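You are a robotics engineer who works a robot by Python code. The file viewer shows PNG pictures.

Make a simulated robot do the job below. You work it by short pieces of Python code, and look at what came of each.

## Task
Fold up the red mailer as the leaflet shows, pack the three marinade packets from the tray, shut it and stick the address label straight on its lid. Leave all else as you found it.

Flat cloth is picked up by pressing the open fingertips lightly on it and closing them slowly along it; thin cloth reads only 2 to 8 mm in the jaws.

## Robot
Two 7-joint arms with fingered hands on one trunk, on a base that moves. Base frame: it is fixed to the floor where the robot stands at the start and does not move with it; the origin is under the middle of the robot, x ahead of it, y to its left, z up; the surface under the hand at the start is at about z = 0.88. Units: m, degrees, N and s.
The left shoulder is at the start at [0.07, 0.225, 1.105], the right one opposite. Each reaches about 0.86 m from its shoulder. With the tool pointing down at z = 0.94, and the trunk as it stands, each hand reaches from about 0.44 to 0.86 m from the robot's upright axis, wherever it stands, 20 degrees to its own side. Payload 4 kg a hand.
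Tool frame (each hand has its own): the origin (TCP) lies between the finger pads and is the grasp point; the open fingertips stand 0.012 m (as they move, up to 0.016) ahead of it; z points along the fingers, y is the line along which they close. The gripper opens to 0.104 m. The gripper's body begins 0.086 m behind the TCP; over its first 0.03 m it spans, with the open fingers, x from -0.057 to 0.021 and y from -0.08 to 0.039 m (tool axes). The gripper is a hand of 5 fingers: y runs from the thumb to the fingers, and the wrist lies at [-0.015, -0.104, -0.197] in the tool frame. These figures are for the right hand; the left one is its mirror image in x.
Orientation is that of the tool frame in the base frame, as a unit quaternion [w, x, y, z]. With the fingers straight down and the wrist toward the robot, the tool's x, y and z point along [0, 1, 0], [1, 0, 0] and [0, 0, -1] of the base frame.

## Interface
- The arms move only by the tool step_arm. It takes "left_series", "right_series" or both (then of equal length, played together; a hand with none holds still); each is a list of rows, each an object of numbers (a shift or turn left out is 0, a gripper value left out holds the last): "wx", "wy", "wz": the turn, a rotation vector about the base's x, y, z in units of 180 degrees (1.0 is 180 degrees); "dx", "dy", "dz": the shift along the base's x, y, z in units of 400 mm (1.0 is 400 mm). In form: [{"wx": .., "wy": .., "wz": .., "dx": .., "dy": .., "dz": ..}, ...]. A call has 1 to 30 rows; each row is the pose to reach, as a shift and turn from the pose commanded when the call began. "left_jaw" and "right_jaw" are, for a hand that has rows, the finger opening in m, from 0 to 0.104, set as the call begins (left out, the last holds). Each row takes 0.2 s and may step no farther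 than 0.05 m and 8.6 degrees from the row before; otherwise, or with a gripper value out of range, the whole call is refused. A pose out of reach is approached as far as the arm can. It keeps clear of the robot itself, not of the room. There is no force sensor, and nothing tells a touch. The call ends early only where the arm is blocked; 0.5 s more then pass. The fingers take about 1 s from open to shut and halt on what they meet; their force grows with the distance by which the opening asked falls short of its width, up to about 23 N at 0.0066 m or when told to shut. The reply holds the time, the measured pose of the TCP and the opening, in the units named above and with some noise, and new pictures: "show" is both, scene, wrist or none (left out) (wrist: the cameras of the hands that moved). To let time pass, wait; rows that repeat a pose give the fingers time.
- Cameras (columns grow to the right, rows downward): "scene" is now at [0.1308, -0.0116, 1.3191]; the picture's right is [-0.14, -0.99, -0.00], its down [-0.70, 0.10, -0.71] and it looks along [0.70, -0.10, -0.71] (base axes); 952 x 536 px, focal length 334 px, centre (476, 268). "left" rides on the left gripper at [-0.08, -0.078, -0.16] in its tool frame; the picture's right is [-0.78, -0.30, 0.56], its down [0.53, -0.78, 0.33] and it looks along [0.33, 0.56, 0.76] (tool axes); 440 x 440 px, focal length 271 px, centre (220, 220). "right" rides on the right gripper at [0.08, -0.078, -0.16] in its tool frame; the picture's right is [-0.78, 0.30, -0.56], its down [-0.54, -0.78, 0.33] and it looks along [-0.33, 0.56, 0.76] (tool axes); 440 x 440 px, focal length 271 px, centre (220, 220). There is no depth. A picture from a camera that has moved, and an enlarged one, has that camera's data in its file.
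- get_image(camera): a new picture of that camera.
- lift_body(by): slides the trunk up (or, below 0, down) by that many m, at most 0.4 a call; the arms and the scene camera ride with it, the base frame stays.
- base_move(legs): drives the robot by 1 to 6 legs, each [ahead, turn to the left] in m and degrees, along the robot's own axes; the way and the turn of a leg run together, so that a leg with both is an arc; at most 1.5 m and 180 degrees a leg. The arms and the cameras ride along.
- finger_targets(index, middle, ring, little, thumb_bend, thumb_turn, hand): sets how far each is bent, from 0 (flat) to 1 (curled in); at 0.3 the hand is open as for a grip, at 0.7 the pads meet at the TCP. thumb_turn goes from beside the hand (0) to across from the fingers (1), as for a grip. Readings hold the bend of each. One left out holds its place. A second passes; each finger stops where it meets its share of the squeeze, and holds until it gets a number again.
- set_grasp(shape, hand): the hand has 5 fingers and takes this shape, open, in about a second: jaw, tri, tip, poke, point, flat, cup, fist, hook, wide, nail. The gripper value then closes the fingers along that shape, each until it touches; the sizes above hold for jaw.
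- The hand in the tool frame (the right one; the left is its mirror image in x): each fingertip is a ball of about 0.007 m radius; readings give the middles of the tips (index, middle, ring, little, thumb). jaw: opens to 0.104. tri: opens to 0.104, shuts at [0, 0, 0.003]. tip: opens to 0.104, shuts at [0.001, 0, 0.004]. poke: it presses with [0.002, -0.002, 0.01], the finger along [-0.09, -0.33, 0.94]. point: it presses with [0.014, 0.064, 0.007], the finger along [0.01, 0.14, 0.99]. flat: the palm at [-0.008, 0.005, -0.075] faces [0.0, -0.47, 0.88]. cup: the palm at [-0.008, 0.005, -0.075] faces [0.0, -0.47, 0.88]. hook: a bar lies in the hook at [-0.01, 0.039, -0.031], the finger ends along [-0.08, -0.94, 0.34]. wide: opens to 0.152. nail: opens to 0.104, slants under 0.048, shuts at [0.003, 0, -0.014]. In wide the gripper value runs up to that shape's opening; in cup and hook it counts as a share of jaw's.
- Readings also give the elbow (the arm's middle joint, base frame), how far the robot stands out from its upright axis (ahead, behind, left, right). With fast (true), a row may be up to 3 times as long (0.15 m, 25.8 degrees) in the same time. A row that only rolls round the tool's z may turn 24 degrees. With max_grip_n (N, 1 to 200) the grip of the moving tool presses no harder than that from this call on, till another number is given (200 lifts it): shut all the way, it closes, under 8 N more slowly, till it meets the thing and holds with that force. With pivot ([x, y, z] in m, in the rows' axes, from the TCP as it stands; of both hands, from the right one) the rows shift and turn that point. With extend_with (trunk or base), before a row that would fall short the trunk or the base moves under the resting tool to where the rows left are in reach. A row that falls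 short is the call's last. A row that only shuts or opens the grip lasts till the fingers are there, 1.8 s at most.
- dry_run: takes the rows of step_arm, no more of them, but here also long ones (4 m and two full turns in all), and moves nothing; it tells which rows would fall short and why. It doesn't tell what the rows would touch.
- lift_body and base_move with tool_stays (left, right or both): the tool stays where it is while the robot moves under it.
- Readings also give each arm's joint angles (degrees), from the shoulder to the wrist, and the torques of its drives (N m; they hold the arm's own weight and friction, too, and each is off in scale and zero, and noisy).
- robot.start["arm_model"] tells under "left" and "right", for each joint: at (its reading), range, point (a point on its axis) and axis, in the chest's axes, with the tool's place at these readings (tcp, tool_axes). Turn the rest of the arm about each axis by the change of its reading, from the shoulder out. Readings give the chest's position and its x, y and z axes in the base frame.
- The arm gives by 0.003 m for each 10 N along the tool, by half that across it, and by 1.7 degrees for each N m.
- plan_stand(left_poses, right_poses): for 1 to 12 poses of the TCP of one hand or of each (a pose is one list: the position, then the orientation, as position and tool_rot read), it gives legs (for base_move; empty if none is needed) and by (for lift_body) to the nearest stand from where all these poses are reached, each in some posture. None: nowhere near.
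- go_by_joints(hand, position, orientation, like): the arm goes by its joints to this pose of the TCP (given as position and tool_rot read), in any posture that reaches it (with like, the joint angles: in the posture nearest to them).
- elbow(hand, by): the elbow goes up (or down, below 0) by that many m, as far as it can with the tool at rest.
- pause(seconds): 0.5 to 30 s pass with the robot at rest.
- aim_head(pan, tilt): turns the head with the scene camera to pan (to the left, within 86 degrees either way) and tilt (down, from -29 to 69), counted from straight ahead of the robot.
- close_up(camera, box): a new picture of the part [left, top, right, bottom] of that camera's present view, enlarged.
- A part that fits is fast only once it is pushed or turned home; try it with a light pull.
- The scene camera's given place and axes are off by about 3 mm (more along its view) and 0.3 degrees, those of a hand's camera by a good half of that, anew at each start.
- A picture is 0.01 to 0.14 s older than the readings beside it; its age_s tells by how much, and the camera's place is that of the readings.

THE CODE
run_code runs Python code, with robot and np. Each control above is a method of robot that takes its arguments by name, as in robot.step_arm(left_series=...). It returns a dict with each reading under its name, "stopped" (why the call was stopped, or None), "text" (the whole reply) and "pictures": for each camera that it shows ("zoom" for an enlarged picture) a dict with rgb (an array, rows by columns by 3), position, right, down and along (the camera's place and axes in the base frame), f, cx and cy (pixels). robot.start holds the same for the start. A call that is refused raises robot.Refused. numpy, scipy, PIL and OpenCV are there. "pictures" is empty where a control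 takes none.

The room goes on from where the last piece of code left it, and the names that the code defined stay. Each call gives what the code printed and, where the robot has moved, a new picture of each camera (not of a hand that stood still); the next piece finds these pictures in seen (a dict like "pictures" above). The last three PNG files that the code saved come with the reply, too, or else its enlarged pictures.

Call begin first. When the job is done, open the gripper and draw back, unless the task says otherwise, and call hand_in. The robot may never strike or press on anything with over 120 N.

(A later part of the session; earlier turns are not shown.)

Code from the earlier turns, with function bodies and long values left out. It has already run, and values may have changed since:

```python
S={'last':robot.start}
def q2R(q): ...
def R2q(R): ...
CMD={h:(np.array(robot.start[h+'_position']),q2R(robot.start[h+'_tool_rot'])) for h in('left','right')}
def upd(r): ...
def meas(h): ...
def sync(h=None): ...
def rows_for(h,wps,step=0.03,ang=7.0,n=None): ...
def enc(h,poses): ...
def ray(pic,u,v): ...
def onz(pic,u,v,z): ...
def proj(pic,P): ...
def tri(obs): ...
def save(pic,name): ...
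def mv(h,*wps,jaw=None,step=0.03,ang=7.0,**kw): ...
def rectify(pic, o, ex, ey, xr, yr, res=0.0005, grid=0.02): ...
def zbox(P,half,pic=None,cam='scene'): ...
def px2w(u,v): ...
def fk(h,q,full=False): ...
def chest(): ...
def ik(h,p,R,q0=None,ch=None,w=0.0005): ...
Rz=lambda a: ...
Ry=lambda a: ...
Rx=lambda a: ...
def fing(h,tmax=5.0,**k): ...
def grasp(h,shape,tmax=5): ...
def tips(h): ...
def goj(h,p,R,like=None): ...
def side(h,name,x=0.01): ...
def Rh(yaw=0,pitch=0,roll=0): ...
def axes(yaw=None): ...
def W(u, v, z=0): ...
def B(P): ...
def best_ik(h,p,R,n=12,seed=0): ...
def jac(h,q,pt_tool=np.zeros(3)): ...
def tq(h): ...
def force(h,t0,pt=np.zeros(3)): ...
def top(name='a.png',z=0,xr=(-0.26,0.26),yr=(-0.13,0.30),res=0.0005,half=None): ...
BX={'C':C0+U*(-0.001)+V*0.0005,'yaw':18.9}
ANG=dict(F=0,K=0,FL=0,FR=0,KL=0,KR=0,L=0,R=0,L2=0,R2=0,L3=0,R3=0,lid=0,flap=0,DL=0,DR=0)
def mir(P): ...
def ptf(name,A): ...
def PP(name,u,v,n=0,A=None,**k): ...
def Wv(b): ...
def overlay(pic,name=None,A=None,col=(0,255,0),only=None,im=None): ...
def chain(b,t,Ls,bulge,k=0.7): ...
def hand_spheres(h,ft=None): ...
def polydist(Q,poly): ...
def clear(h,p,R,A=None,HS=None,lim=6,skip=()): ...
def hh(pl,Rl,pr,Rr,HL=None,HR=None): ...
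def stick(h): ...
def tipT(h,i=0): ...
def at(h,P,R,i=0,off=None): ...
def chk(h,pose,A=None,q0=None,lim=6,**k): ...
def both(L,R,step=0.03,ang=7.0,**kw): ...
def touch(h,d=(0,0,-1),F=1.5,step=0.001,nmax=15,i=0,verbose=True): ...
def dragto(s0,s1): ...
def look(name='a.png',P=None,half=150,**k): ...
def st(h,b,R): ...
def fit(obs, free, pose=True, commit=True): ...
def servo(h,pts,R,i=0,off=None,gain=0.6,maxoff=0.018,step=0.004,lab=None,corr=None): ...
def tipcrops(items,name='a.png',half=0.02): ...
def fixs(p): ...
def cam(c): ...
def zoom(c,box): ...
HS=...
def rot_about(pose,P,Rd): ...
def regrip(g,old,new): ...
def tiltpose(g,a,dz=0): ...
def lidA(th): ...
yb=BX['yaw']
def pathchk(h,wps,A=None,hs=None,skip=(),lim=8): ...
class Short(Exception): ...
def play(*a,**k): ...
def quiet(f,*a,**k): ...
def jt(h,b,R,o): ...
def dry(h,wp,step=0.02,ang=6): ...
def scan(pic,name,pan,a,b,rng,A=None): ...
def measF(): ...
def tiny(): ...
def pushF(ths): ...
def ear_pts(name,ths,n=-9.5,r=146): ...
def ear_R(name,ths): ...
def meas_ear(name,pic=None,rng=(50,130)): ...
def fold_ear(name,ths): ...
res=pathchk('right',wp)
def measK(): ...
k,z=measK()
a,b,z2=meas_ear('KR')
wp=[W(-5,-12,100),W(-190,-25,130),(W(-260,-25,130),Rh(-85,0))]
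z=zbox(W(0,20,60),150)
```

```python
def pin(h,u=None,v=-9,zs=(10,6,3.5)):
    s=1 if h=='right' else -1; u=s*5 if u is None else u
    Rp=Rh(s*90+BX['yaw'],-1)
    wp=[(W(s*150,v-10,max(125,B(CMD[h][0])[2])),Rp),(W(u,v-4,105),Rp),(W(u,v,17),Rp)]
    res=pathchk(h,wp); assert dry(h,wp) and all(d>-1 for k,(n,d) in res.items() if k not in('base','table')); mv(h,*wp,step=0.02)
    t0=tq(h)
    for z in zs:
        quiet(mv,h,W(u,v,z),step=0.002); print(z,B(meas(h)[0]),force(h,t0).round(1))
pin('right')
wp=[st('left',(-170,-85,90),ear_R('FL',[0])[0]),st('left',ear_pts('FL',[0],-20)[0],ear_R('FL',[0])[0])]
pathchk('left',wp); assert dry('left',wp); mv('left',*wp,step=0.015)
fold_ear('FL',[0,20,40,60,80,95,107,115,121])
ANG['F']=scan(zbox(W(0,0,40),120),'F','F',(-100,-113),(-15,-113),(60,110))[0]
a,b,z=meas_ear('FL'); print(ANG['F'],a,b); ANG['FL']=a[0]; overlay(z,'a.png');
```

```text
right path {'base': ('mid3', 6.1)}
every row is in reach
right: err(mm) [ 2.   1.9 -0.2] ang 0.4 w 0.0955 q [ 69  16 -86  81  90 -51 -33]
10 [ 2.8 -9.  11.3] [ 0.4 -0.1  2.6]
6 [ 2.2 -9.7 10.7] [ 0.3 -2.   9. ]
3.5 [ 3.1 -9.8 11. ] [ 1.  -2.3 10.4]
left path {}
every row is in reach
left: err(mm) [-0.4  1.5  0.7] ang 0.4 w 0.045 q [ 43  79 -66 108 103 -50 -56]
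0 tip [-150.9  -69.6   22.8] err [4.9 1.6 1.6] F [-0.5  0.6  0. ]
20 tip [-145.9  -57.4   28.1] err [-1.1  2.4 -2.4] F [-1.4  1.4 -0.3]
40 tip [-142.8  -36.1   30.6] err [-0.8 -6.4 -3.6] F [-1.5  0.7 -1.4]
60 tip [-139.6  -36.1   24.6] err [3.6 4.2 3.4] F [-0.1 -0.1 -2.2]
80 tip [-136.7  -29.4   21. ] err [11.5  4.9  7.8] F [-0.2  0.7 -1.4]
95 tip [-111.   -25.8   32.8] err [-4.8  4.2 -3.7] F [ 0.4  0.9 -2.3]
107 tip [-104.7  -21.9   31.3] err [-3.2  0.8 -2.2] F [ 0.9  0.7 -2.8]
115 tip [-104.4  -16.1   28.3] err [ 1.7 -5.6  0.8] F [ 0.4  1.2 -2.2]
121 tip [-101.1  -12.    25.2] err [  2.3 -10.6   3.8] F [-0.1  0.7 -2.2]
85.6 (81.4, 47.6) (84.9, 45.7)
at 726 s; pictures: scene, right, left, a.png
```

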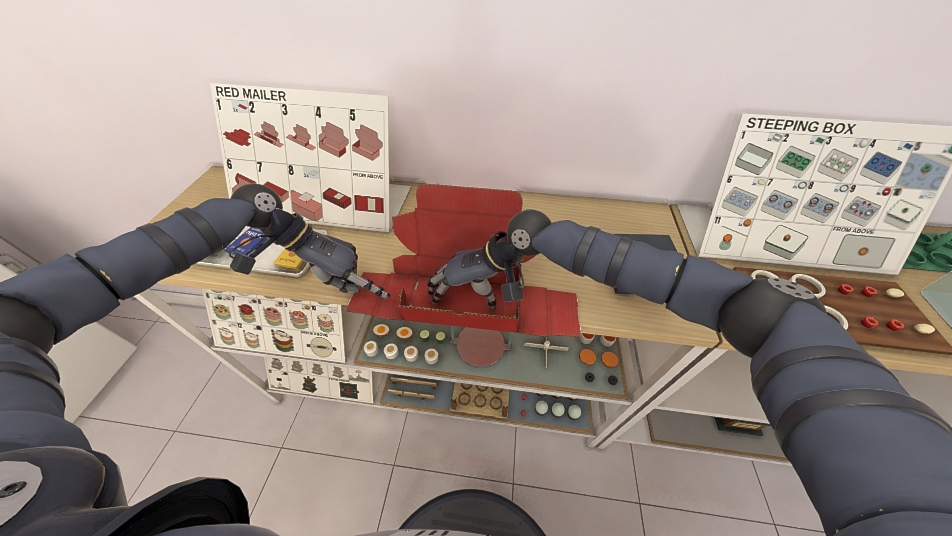

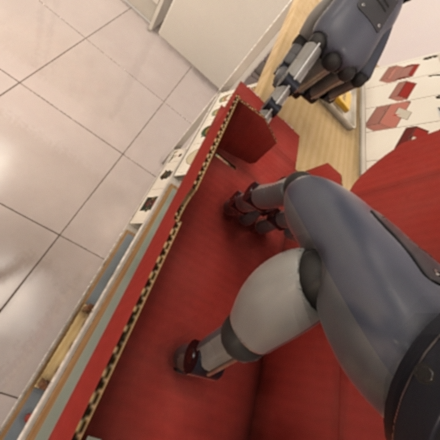

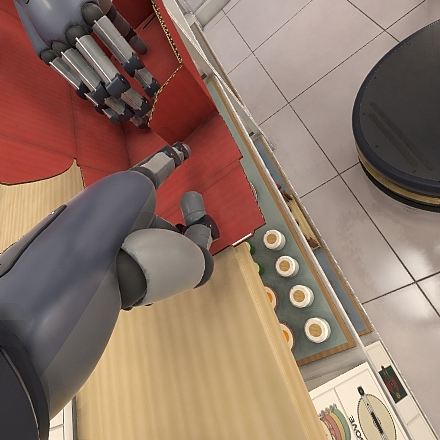

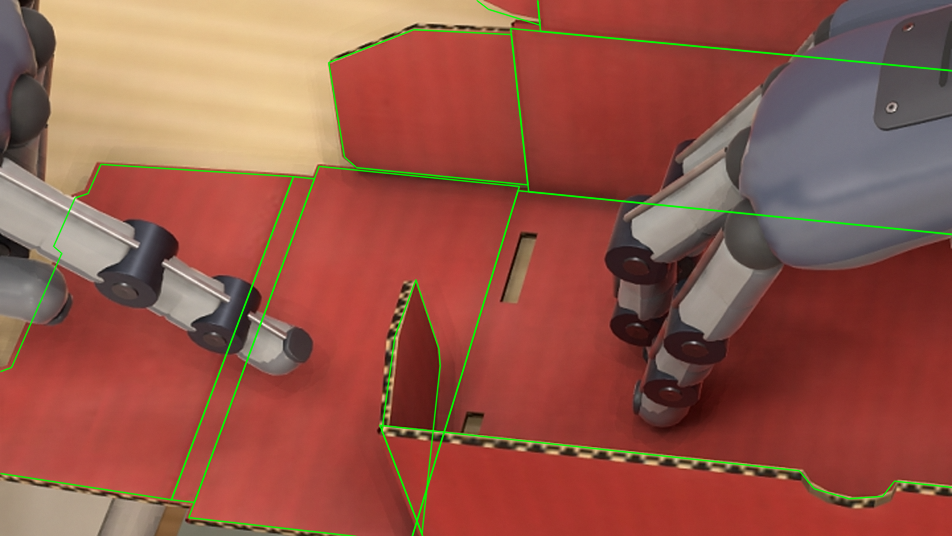

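```python
def measFs(): return scan(zbox(W(0,0,40),120),'F','F',(-100,-113),(-15,-113),(60,110))[0]
def fold_ear(name,ths,r=144):
    h='right' if name[1]=='R' else 'left'
    servo(h,ear_pts(name,ths,r=r),ear_R(name,ths),lab=ths,gain=0.25,maxoff=0.005)
    back=[ths[-1]-12,ths[-1]-24,ths[-1]-36]
    quiet(mv,h,*[st(h,b,R) for b,R in zip(ear_pts(name,back,r=r),ear_R(name,back))],step=0.003)
    su=1 if name[1]=='R' else -1
    quiet(mv,h,CMD[h][0]+axes()[0]*su*0.025,step=0.008)
fold_ear('FL',[85,100,112,120,126])
ANG['F']=measFs(); a,b,z=meas_ear('FL'); print(ANG['F'],a,b); ANG['FL']=a[0]
k,z=measK(); ANG['K']=k[0]; print(k)
wp=[st('left',(-160,0,45),Rh(yb-88,12)),st('left',(-177,45,48),Rh(yb-90,12)),st('left',(-177,80,45),Rh(yb-92,12)),st('left',(-155,80,32),Rh(yb-96,8)),st('left',ear_pts('KL',[0],-19)[0],ear_R('KL',[0])[0])]
res=pathchk('left',wp); assert dry('left',wp) and res.get('leaf',(0,99))[1]>10 and res.get('tray',(0,99))[1]>8
mv('left',*wp,step=0.012)
fold_ear('KL',[0,20,40,60,80,95,107,115,122])
k,z=measK(); ANG['K']=k[0]
a,b,z2=meas_ear('KL'); print(k,a,b); ANG['KL']=b[0]; overlay(z2,'a.png');
```

```text
85 tip [-128.   -22.8   26. ] err [ 6.  -1.8  2. ] F [-0.7  1.   1. ]
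100 tip [-115.8  -21.9   27.5] err [ 2.9 -0.6  0.7] F [-0.6  0.4 -0.1]
112 tip [-105.9  -20.9   28. ] err [ 0.5 -1.7  0.2] F [-0.8  1.4  0.4]
120 tip [-107.1  -25.3   22.3] err [6.6 1.8 5.8] F [-0.2  0.7  0.1]
126 tip [-99.6 -18.6  26.4] err [ 2.7 -6.   1.6] F [-0.7  1.   0.4]
83.8 (90.9, 48.5) (94.9, 43.4)
(79.4, 19.4)
left path {'leaf': ('wrist', -0.7)}
every row is in reach
Traceback (most recent call last):
  File "code81", line 14, in <module>
    res=pathchk('left',wp); assert dry('left',wp) and res.get('leaf',(0,99))[1]>10 and res.get('tray',(0,99))[1]>8
                                   ^^^^^^^^^^^^^^^^^^^^^^^^^^^^^^^^^^^^^^^^^^^^^^^^^^^^^^^^^^^^^^^^^^^^^^^^^^^^^^^
AssertionError
at 741 s; pictures: scene, left, 716_zoom.png, 718_zoom.png, 720_zoom.png
```

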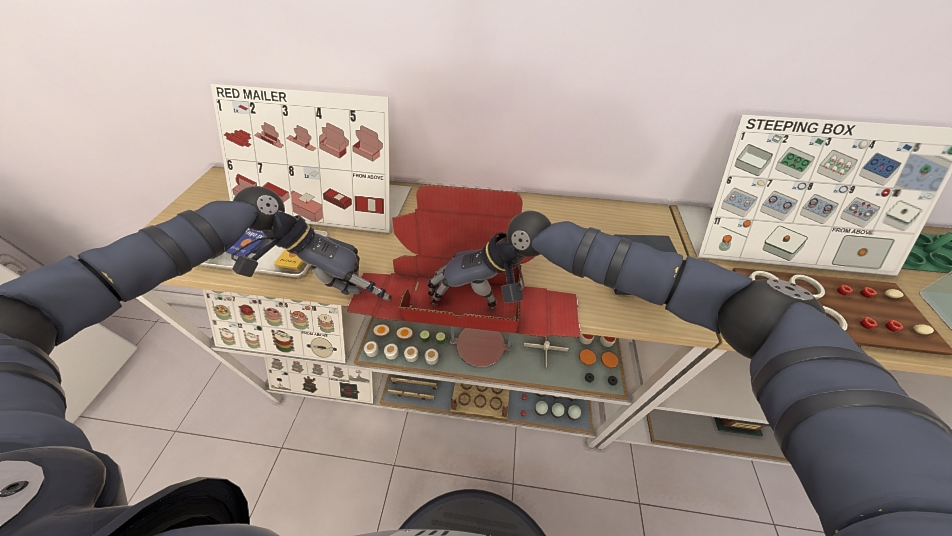

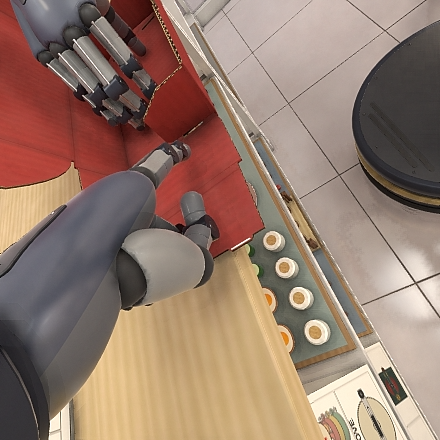

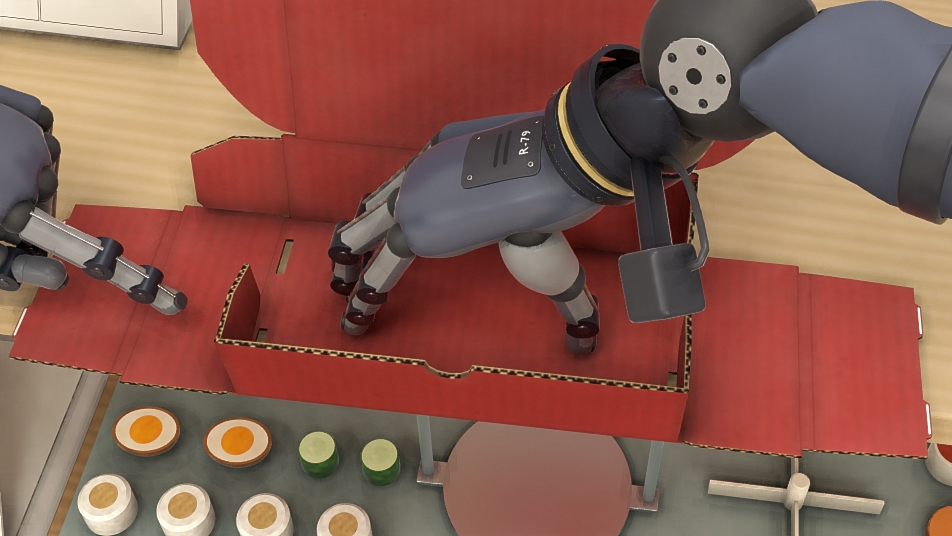

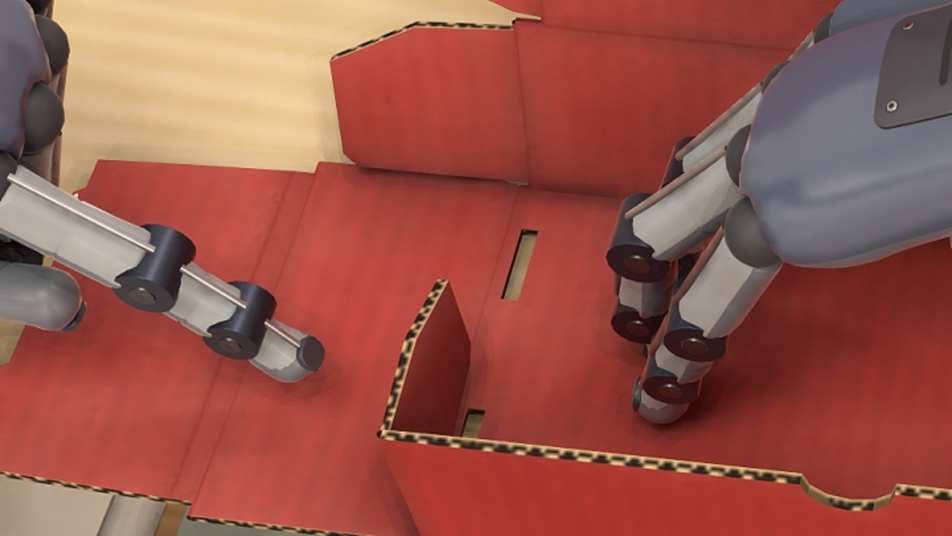

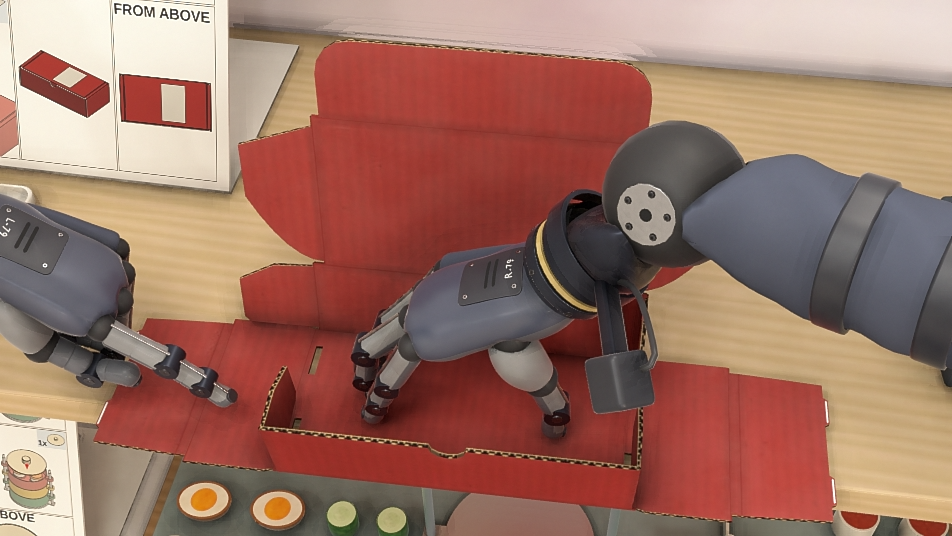

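```python
def ear_R(name,ths):
    su=1 if name[1]=='R' else -1
    return [Rh(BX['yaw']+su*float(np.interp(t,[0,60],[72,88] if name[0]=='F' else ([100,90] if su>0 else [90,90]))),5) for t in ths]
wp=[st('left',(-160,0,45),Rh(yb-88,12)),st('left',(-177,45,48),Rh(yb-88,12)),st('left',(-177,82,45),Rh(yb-88,12)),st('left',(-155,82,32),Rh(yb-89,8)),st('left',ear_pts('KL',[0],-19)[0],ear_R('KL',[0])[0])]
res=pathchk('left',wp); assert dry('left',wp) and res.get('leaf',(0,99))[1]>10 and res.get('tray',(0,99))[1]>8
mv('left',*wp,step=0.012)
fold_ear('KL',[0,20,40,60,80,95,107,115,122])
k,z=measK(); ANG['K']=k[0]
a,b,z2=meas_ear('KL'); print(k,a,b); ANG['KL']=b[0]; overlay(z2,'a.png');
```

```text
left path {'leaf': ('palm', 20.2), 'KL': ('idx2', 6.8)}
every row is in reach
left: err(mm) [ 0.9  2.3 -0. ] ang 0.3 w 0.0451 q [ 63  42 -65  50 103 -80 -89]
0 tip [-149.3   70.3   21.2] err [ 5.3 -0.2  2.1] F [ 0.6 -0.5 -0.6]
20 tip [-148.5   58.9   22.9] err [ 3.3 -0.9  2.7] F [ 0.8 -1.2 -1.5]
40 tip [-142.3   44.7   27.4] err [0.3 1.4 0.4] F [ 1.9 -0.9 -1.8]
60 tip [-143.    29.3   23.9] err [8.  6.8 5.8] F [ 0.9 -0.2 -0.2]
80 tip [-124.4   28.9   33.4] err [-0.4  0.1 -2.4] F [ 0.7  0.  -1. ]
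95 tip [-122.1   29.7   26.9] err [ 6.1 -3.5  4.6] F [ 0.3  0.4 -0.5]
107 tip [-111.    24.4   26.2] err [2.5 1.2 5.4] F [-0.3 -0.   0. ]
115 tip [-101.7   32.1   33.6] err [-1.8 -6.  -2.1] F [-0.8  0.8 -0.5]
122 tip [-95.2  26.4  39.7] err [-4.1  0.7 -8.3] F [-1.  -0.  -0.1]
(79.8, 22.1) (85.6, 49.9) (87.6, 34.9)
at 763 s; pictures: scene, left, a.png
```

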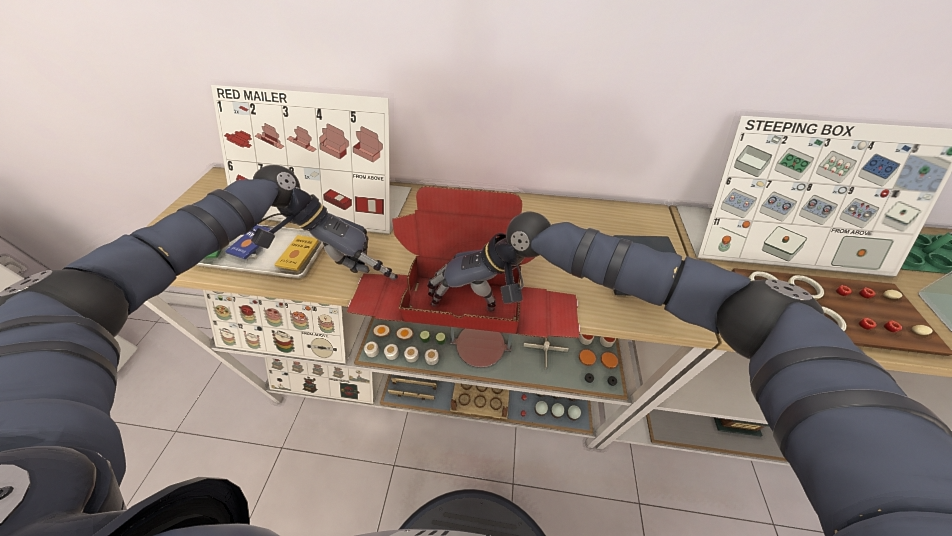

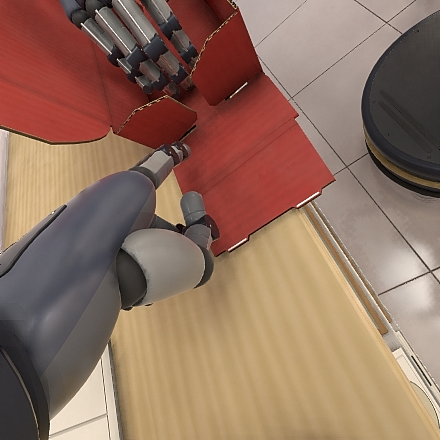

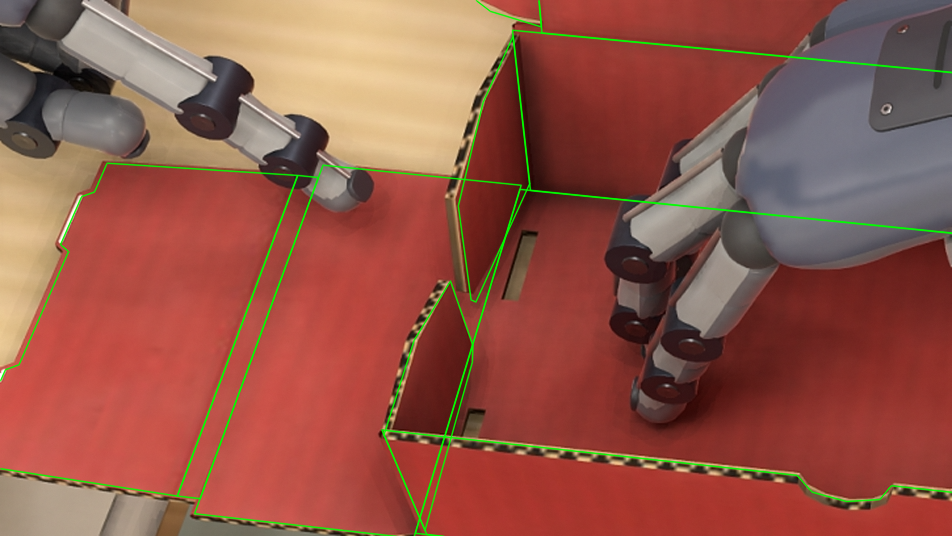

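```python
fold_ear('KL',[86,100,112,121,127])
a,b,z2=meas_ear('KL'); print(a,b); ANG['KL']=a[0]
Rk=Rh(yb-93,0)
wp=[st('left',(-140,50,42),Rh(yb-90,5)),st('left',(-135,84,42),Rh(yb-90,5)),st('left',PP('K',-96,98,-19),Rk)]
res=pathchk('left',wp); assert dry('left',wp) and res.get('leaf',(0,99))[1]>10 and res.get('tray',(0,99))[1]>8
mv('left',*wp,step=0.01); start=CMD['left']
for th in [82,86,89,91,93,95,97,99]:
    quiet(mv,'left',st('left',PP('K',-96,98,-9.5,K=th),Rk),step=0.003)
    k,z=measK(); print(th,k,B(tips('left')[0]))
    if k[0]>89.0: break
quiet(mv,'left',start,step=0.003); k,z=measK(); ANG['K']=k[0]; print(k); overlay(z,'a.png');
```

```text
86 tip [-126.9   27.7   26.2] err [ 5.5 -0.3  4.9] F [-0.1  0.1 -0.2]
100 tip [-118.    25.7   28.7] err [ 5.1 -0.2  2.7] F [-0.3  0.7 -0.1]
112 tip [-107.1   24.3   34.6] err [ 1.7  1.3 -3.2] F [-0.8  0.8 -0.1]
121 tip [-100.5   26.4   29.5] err [0.6 0.3 1.7] F [-0.8  0.9 -0.2]
127 tip [-101.1   30.2   26.1] err [ 4.8 -2.3  4.9] F [-1.3  1.2 -0.2]
(91.1, 45.9) (96.3, 30.8)
left path {'leaf': ('palm', 15.8), 'DL': ('idx1', 4.3), 'K': ('idx2', 7.9)}
every row is in reach
left: err(mm) [0.4 1.8 0.6] ang 0.2 w 0.046 q [ 63  37 -63  48 105 -81 -90]
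82 (82.7, 22.8) [-101.    71.1   37.9]
86 (86.2, 23.1) [-98.9  69.5  40.1]
89 (87.9, 19.8) [-98.3  65.9  43.5]
91 (88.8, 23.4) [-102.1   64.6   37. ]
93 (92.1, 16.9) [-102.7   61.3   34.9]
(91.2, 23.2)
at 788 s; pictures: scene, left, a.png
```

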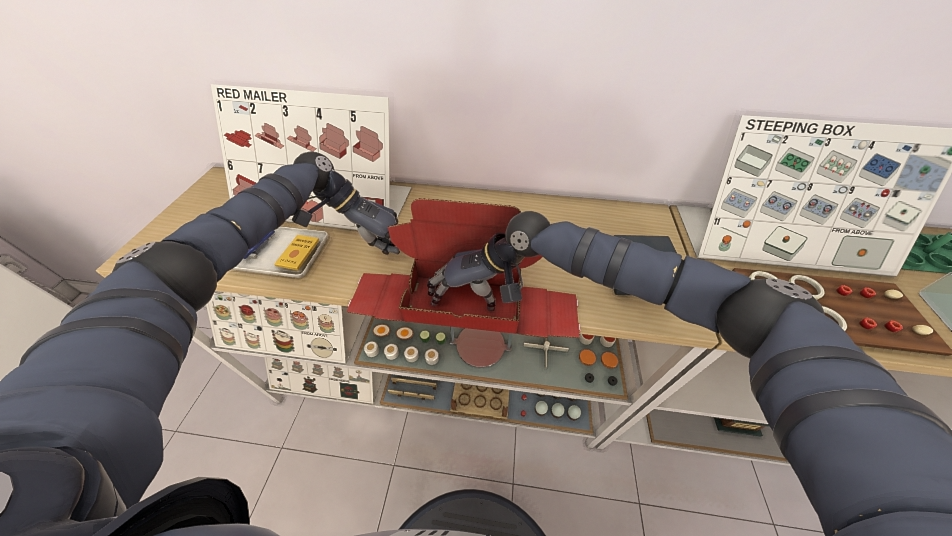

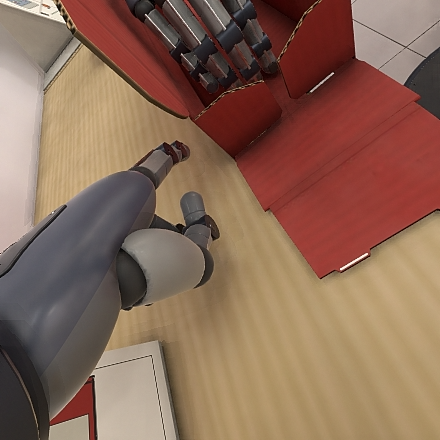

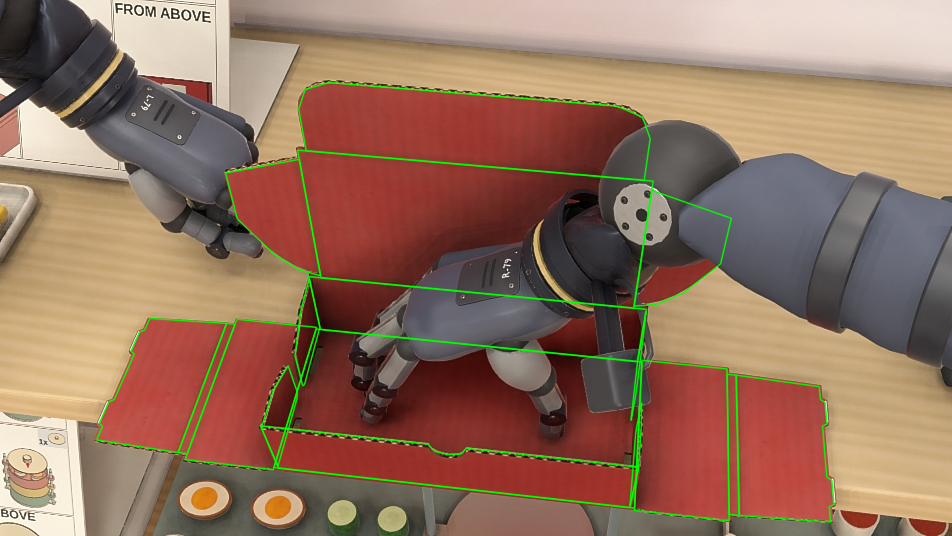

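```python
Rs=Rh(yb-70,-3)
wp=[st('left',(-135,80,42),Rh(yb-91,3)),st('left',(-150,40,45),Rh(yb-88,5)),st('left',(-145,-60,48),Rh(yb-75,0)),st('left',(-130,-85,46),Rs),st('left',PP('F',-100,-100,-20),Rs)]
res=pathchk('left',wp); assert dry('left',wp) and res.get('leaf',(0,99))[1]>10 and res.get('tray',(0,99))[1]>8
mv('left',*wp,step=0.012); start=CMD['left']
for th in [84,87,89,90.5,92,93.5,95]:
    quiet(mv,'left',st('left',PP('F',-100,-100,-9.5,F=th),Rs),step=0.003)
    a=measFs(); print(th,a)
    if a>88.0: break
quiet(mv,'left',start,step=0.004); ANG['F']=measFs(); print(ANG['F']); tiny()
def side_path(s):   # s=+1 right, -1 left
    nm='R' if s>0 else 'L'; out=[]
    for th,v,yaw,pit in [(-25,-46,8,-24),(0,-46,8,-24),(15,-45,12,-24),(30,-36,20,-22),(45,-25,30,-18),(60,-18,42,-14),(75,-12,52,-10),(85,-10,58,-8),(92,-10,60,-8)]:
        out.append((th,PP(nm,s*160,v,-9.5,**{nm:th}),Rh(BX['yaw']+s*yaw,pit)))
    return out
q=None
for th,b,R in side_path(-1):
    ps=st('left',b,R); print(th,b.round(),hh(*ps,*meas('right'))); q=chk('left',ps,dict(L=max(th,0)),HS=HS['left','stick'],q0=q)
```

```text
left path {'leaf': ('palm', 16.4)}
every row is in reach
left: err(mm) [-0.5  0.9 -0.7] ang 0.3 w 0.0455 q [ 39  79 -64 112 105 -42 -55]
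84 83.9
87 86.2
89 88.4
89.0
-25 [-152.  -46.  -29.] (93.8, 'idx3', 'idx3')
left ik 0.0 0.0 [  8.  67. -72. 119. 132.  49. -71.] marg 25.0 {}
0 [-160.  -46.  -10.] (95.7, 'idx3', 'idx3')
left ik 0.0 0.0 [  9.  71. -71. 122. 134.  49. -71.] marg 22.0 {'L': ('idx2', -3.5), 'L2': ('idx2', 2.0)}
15 [-161.  -45.    3.] (94.4, 'idx3', 'idx3')
left ik 0.0 0.0 [ 10.  74. -71. 123. 133.  44. -70.] marg 21.0 {'L': ('idx2', -2.8), 'L2': ('idx2', 0.7), 'L3': ('idx2', 5.0)}
30 [-158.  -36.   15.] (89.6, 'idx3', 'idx3')
left ik 0.0 0.0 [ 13.  79. -69. 122. 135.  31. -71.] marg 22.0 {'L': ('idx2', -2.1), 'L2': ('idx2', -1.9), 'L3': ('idx2', 0.4)}
45 [-153.  -25.   26.] (82.7, 'idx3', 'mid2')
left ik 0.0 0.0 [ 24.  83. -72. 120. 149.  14. -84.] marg 15.0 {'L': ('idx2', 1.3), 'L2': ('idx2', 1.3), 'L3': ('idx2', 1.7)}
60 [-144.  -18.   36.] (73.8, 'idx3', 'mid3')
left ik 0.0 0.0 [ 32.  83. -70. 114.  89.  -9. -25.] marg 30.0 {'L': ('idx3', 1.3), 'L2': ('idx3', 3.8), 'L3': ('idx2', 5.8)}
75 [-134.  -12.   43.] (63.3, 'idx3', 'mid2')
left ik 0.0 0.0 [ 35.  79. -64. 109. 107. -25. -47.] marg 35.0 {'L': ('idx3', 1.3), 'L2': ('idx3', 5.2)}
85 [-126.  -10.   46.] (55.7, 'idx3', 'mid2')
left ik 0.0 0.0 [ 38.  76. -63. 105. 108. -34. -51.] marg 39.0 {'L': ('idx3', 1.2), 'L2': ('idx3', 5.2)}
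92 [-120.  -10.   47.] (50.2, 'idx3', 'mid2')
left ik 0.0 0.0 [ 39.  75. -62. 104. 109. -37. -53.] marg 40.0 {'FL': ('idx3', 4.2), 'L': ('idx3', 1.2), 'L2': ('idx3', 5.2)}
at 802 s; pictures: scene, left, t.png
```

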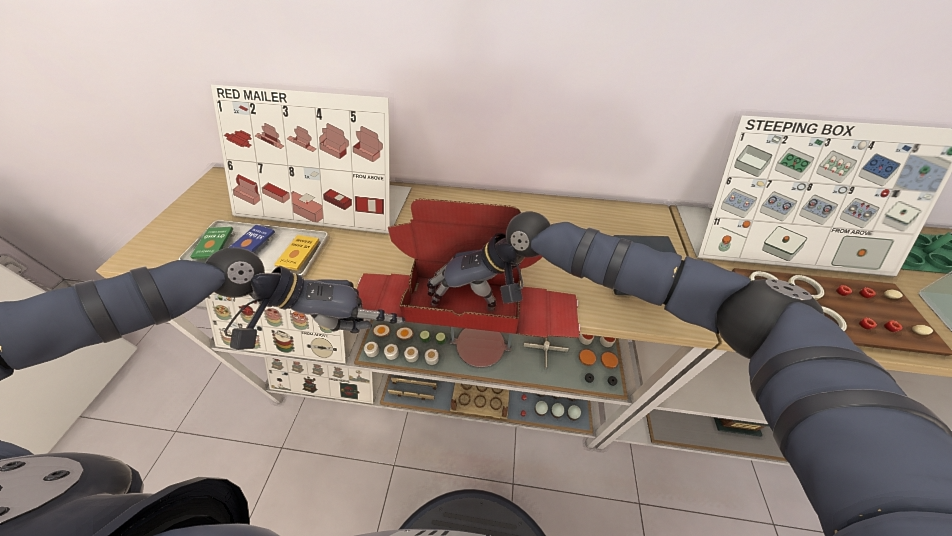

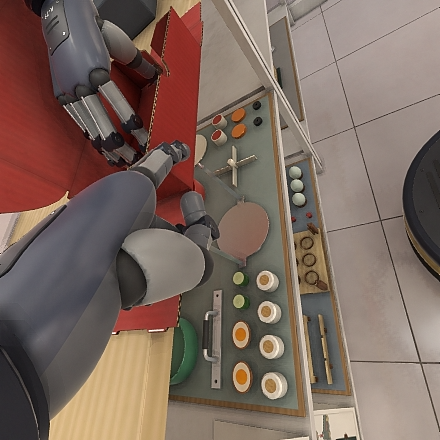

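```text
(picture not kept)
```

```python
SP=side_path(-1)
wp=[st('left',(-140,-90,35),Rh(yb-45,-12)),st('left',(-155,-85,-28),Rh(yb-8,-24)),st('left',SP[0][1],SP[0][2])]
res=pathchk('left',wp); assert dry('left',wp+[st('left',b,R) for th,b,R in SP[1:]],step=0.012)
mv('left',*wp,step=0.012,ang=5)
servo('left',[b for th,b,R in SP[1:5]],[R for th,b,R in SP[1:5]],lab=[s[0] for s in SP[1:5]],gain=0.3,maxoff=0.008)
ANG['L']=45; print(S['last']['left_joint angles'])
z=zbox(W(-60,0,40),120); overlay(z,'a.png');
```

```text
left path {}
every row is in reach
left: err(mm) [-0.3  2.7  0.2] ang 0.2 w 0.0456 q [-35  12   6 119  27 -25 -16]
0 tip [-160.5  -47.6  -14.7] err [0.5 1.6 4.7] F [ 2.8 -0.8 -1.6]
15 tip [-157.4  -45.     3.6] err [-3.4  0.  -1. ] F [ 0.7 -1.9 -2.1]
30 tip [-164.8  -37.9   10.2] err [6.4 1.9 4.8] F [ 1.5 -2.5 -1.8]
45 tip [-159.4  -22.8   30.5] err [ 6.6 -2.2 -4.1] F [ 5.1 -7.9 -5. ]
[-27.8, 48.5, 4.0, 119.9, 59.0, -32.2, -18.4]
at 816 s; pictures: scene, left, a.png
```

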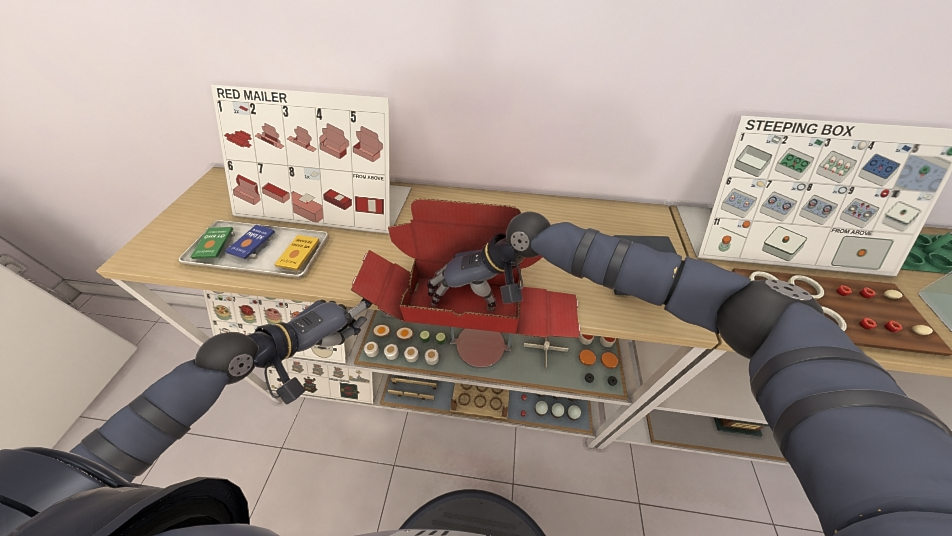

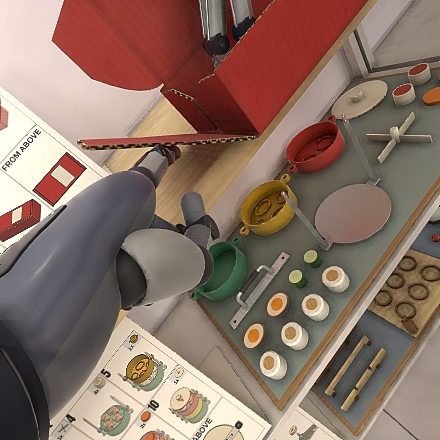

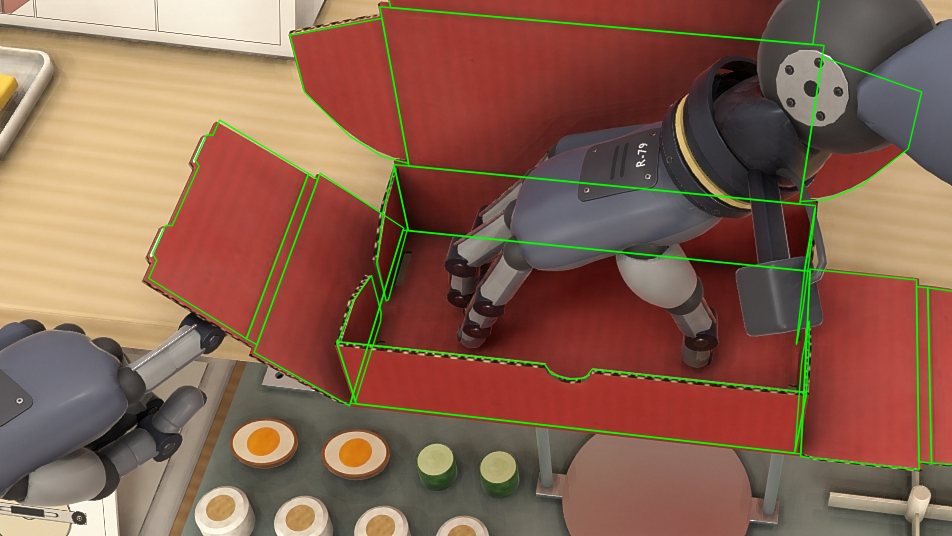

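```python
servo('left',[b for th,b,R in SP[5:]],[R for th,b,R in SP[5:]],lab=[s[0] for s in SP[5:]],gain=0.3,maxoff=0.008,corr=np.array([0,-0.002,0]))
ANG['L']=90; print(S['last']['left_joint angles'])
z=zbox(W(-60,0,50),120); overlay(z,'a.png'); save(cam('left'),'b.png')
quiet(mv,'left',*[st('left',PP('L',-160,-10,n,L=t),SP[-1][2]) for t,n in[(78,-9.5),(65,-10),(55,-16)]],step=0.004)
ANG['L']=62
z=zbox(W(-60,0,50),120); print(scan(z,'L','L3',(-180,-53),(-228,-50.6),(40,90))); overlay(z,'c.png');
```

```text
60 tip [-147.2  -17.6   34.2] err [ 2.7 -0.4  1.7] F [ 6.6 -5.7 -3.4]
75 tip [-133.2  -18.4   40.4] err [-0.8  6.4  2.5] F [ 8.3 -8.8 -6.6]
85 tip [-131.1  -13.2   35. ] err [ 5.   3.2 11. ] F [ 6.8 -8.8 -7.3]
92 tip [-126.   -13.9   41.4] err [5.7 3.9 5.9] F [ 5.7 -7.7 -6.3]
[6.8, 58.3, -15.0, 104.5, 89.7, -57.9, -47.9]
(60.6, 31.6)
at 828 s; pictures: scene, left, a.png, b.png, c.png
```

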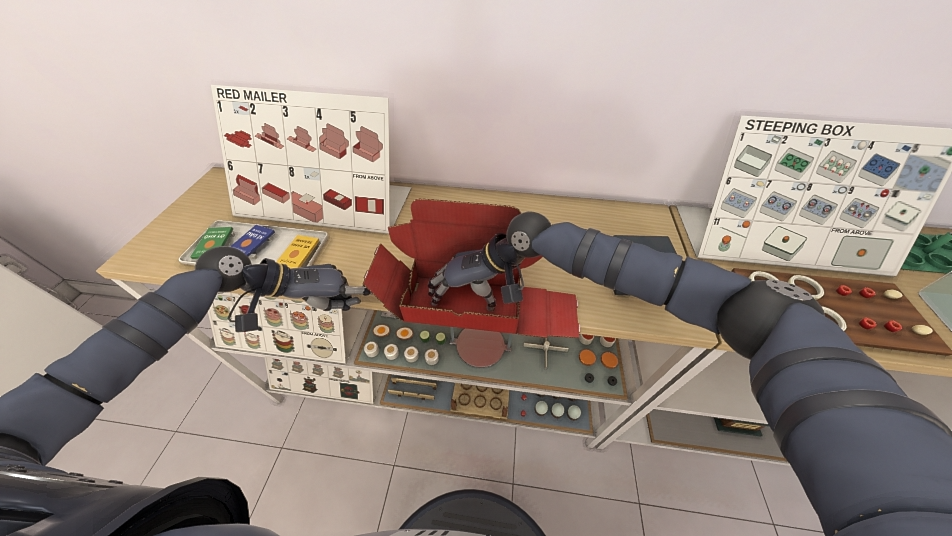

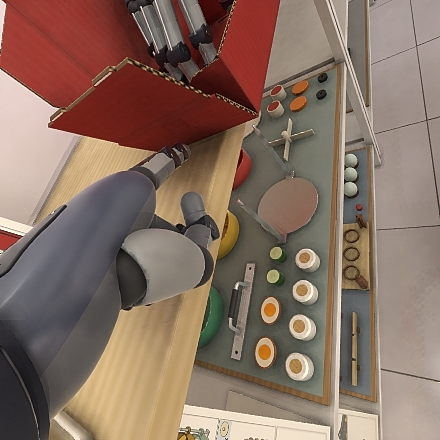

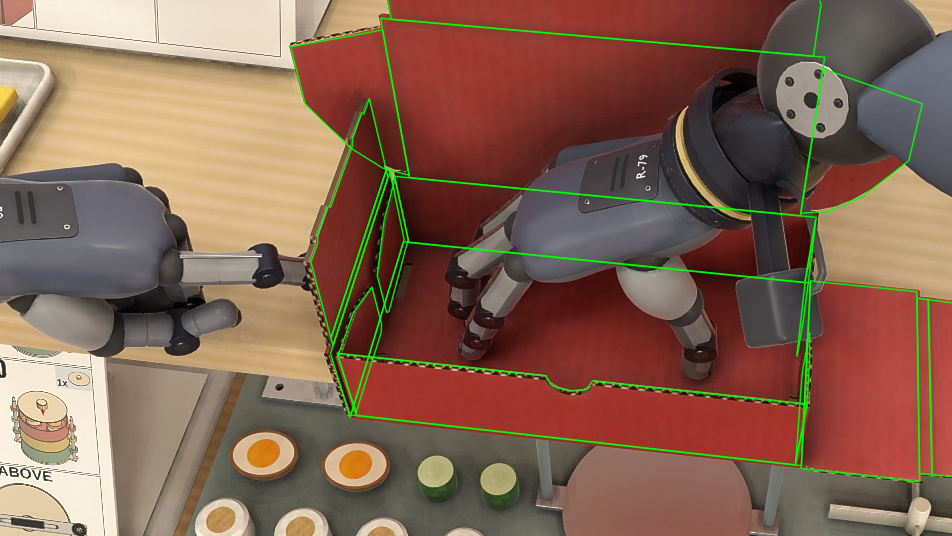

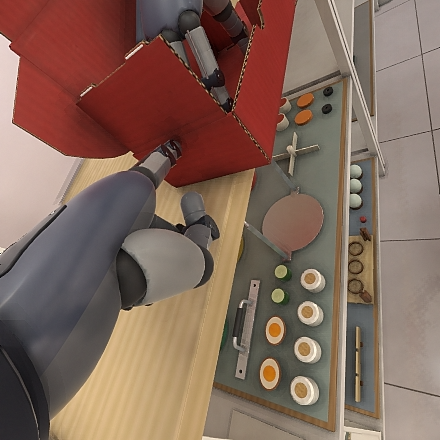

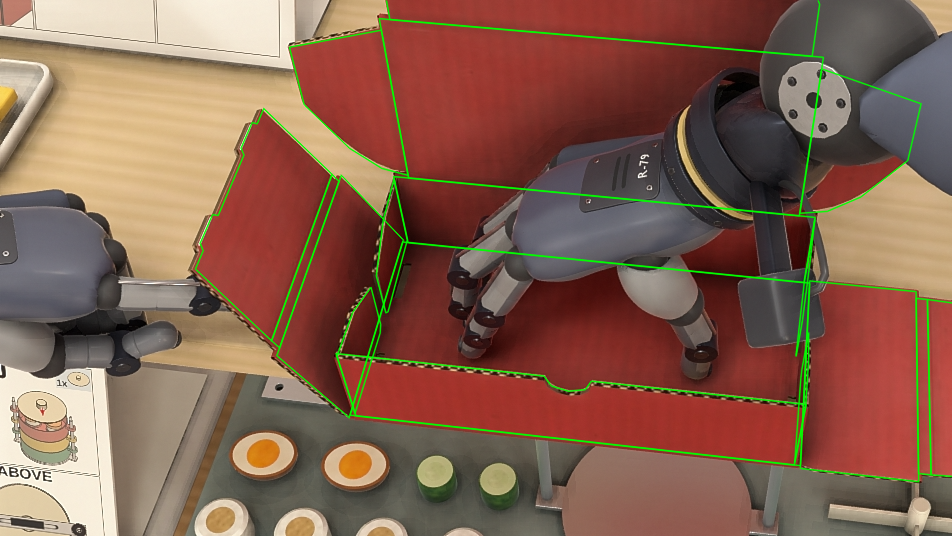

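```python
ANG['L']=61
wp=[st('left',(-215,-20,45),Rh(yb-62,-5)),(W(-300,-30,150),Rh(-85,0))]
pathchk('left',wp); assert dry('left',wp); mv('left',*wp,step=0.02)
def unpin(h,out=250,zh=150):
    s=1 if h=='right' else -1; b=B(CMD[h][0])
    mv(h,W(b[0],b[1]-1,20),step=0.004)
    wp=[W(b[0],b[1]-5,zh),W(s*out,-30,zh)]
    res=pathchk(h,wp); assert dry(h,wp) and all(d>-1 for k,(n,d) in res.items() if k not in('base','table')); mv(h,*wp,step=0.02)
unpin('right',out=260,zh=120)
r=grasp('left','jaw'); r=mv('left',CMD['left'][0],jaw=0.104); stick('right')
def pin(h,u=None,v=-9,zs=(10,6,3.5),zh=150):
    s=1 if h=='right' else -1; u=s*5 if u is None else u
    Rp=Rh(s*90+BX['yaw'],-1)
    wp=[(W(s*230,v-14,max(zh,B(CMD[h][0])[2])),Rp),(W(u,v-6,zh),Rp),(W(u,v,17),Rp)]
    res=pathchk(h,wp); assert dry(h,wp) and all(d>-1 for k,(n,d) in res.items() if k not in('base','table')); mv(h,*wp,step=0.02)
    t0=tq(h)
    for z in zs:
        quiet(mv,h,W(u,v,z),step=0.002); print(z,B(meas(h)[0]),force(h,t0).round(1))
pin('left',v=-10)
z=zbox(W(0,0,50),140); overlay(z,'a.png');
```

```text
left path {}
every row is in reach
left: err(mm) [-1.   3.1  1.6] ang 0.0 w 0.0457 q [ 38  61 -19  87 102 -99 -68]
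right: err(mm) [-0.7  1.7 -0.9] ang 0.4 w 0.0993 q [ 69  16 -87  81  90 -51 -33]
right path {'lid': ('palm', 4.7), 'flap': ('palm', 7.2)}
every row is in reach
right: err(mm) [-1.1  1.2  0. ] ang 0.3 w 0.0996 q [ 72  55 -75 102 109 -66 -51]
left: err(mm) [0.5 1.6 2. ] ang 0.2 w 0.0945 q [ 38  61 -19  88 102 -99 -68]
left path {'flap': ('palm', 7.7), 'lid': ('palm', 4.2), 'base': ('th3', 5.8)}
every row is in reach
left: err(mm) [2.4 1.1 0. ] ang 0.3 w 0.0945 q [ 39  30 -42  93  76 -79 -50]
10 [ -4.7 -10.   11.3] [-0.1  0.7  2.6]
6 [-5.2 -9.3 10.6] [0.7 1.2 8.7]
3.5 [-4.9 -9.3 10.9] [ 0.4  2.1 13.6]
at 859 s; pictures: scene, right, left, a.png
```

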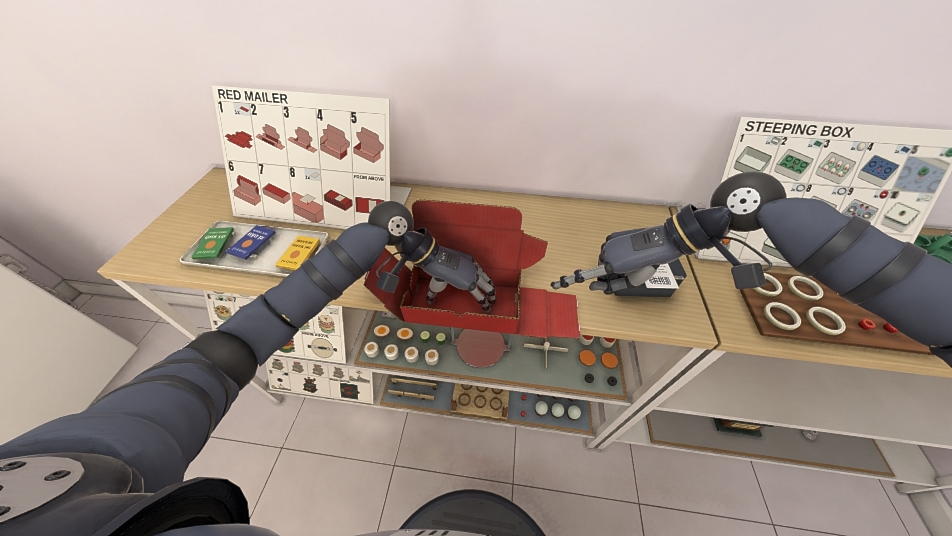

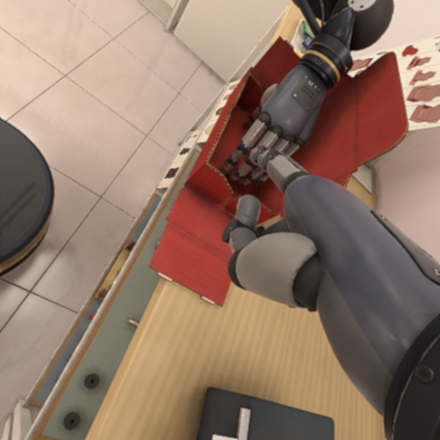

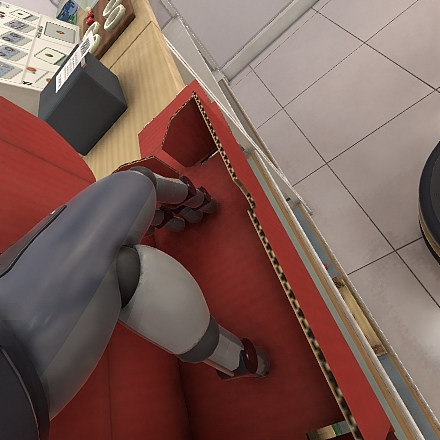

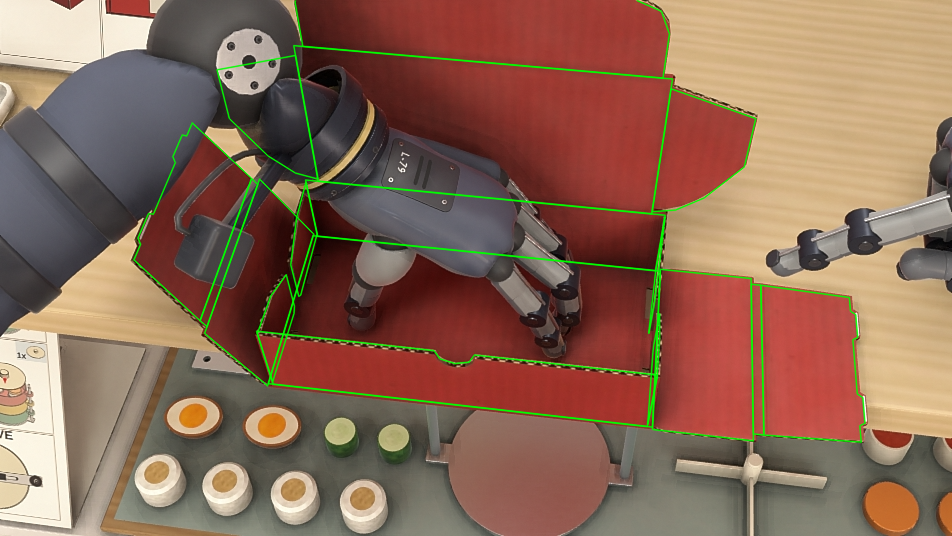

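```python
SP=side_path(1)
wp=[st('right',(170,-60,70),Rh(yb+65,-8)),st('right',(160,-88,25),Rh(yb+38,-16)),st('right',(155,-85,-28),Rh(yb+8,-24)),st('right',SP[0][1],SP[0][2])]
res=pathchk('right',wp); assert dry('right',wp+[st('right',b,R) for th,b,R in SP[1:]],step=0.012)
mv('right',*wp,step=0.012,ang=5)
corr=servo('right',[b for th,b,R in SP[1:5]],[R for th,b,R in SP[1:5]],lab=[s[0] for s in SP[1:5]],gain=0.3,maxoff=0.008)
ANG['R']=45; print(S['last']['right_joint angles'])
z=zbox(W(60,0,40),120); overlay(z,'a.png');
```

```text
right path {}
every row is in reach
right: err(mm) [-0.6  0.6 -1.7] ang 0.3 w 0.0458 q [ -4  34 -56 117 -42 -55  73]
0 tip [158.1 -47.1 -16.5] err [1.9 1.1 6.5] F [-0.2  0.   0.2]
15 tip [159.8 -46.5   2.1] err [1.  1.5 0.5] F [-0.5  0.8 -2. ]
30 tip [153.2 -43.2   5.7] err [5.2 7.2 9.3] F [-1.2 -0.9 -1.5]
45 tip [157.9 -25.5  21.5] err [-5.1  0.5  4.9] F [-2.1 -1.1 -0.8]
[17.5, 55.0, -60.2, 126.5, -0.2, -41.9, 52.9]
at 875 s; pictures: scene, right, a.png
```

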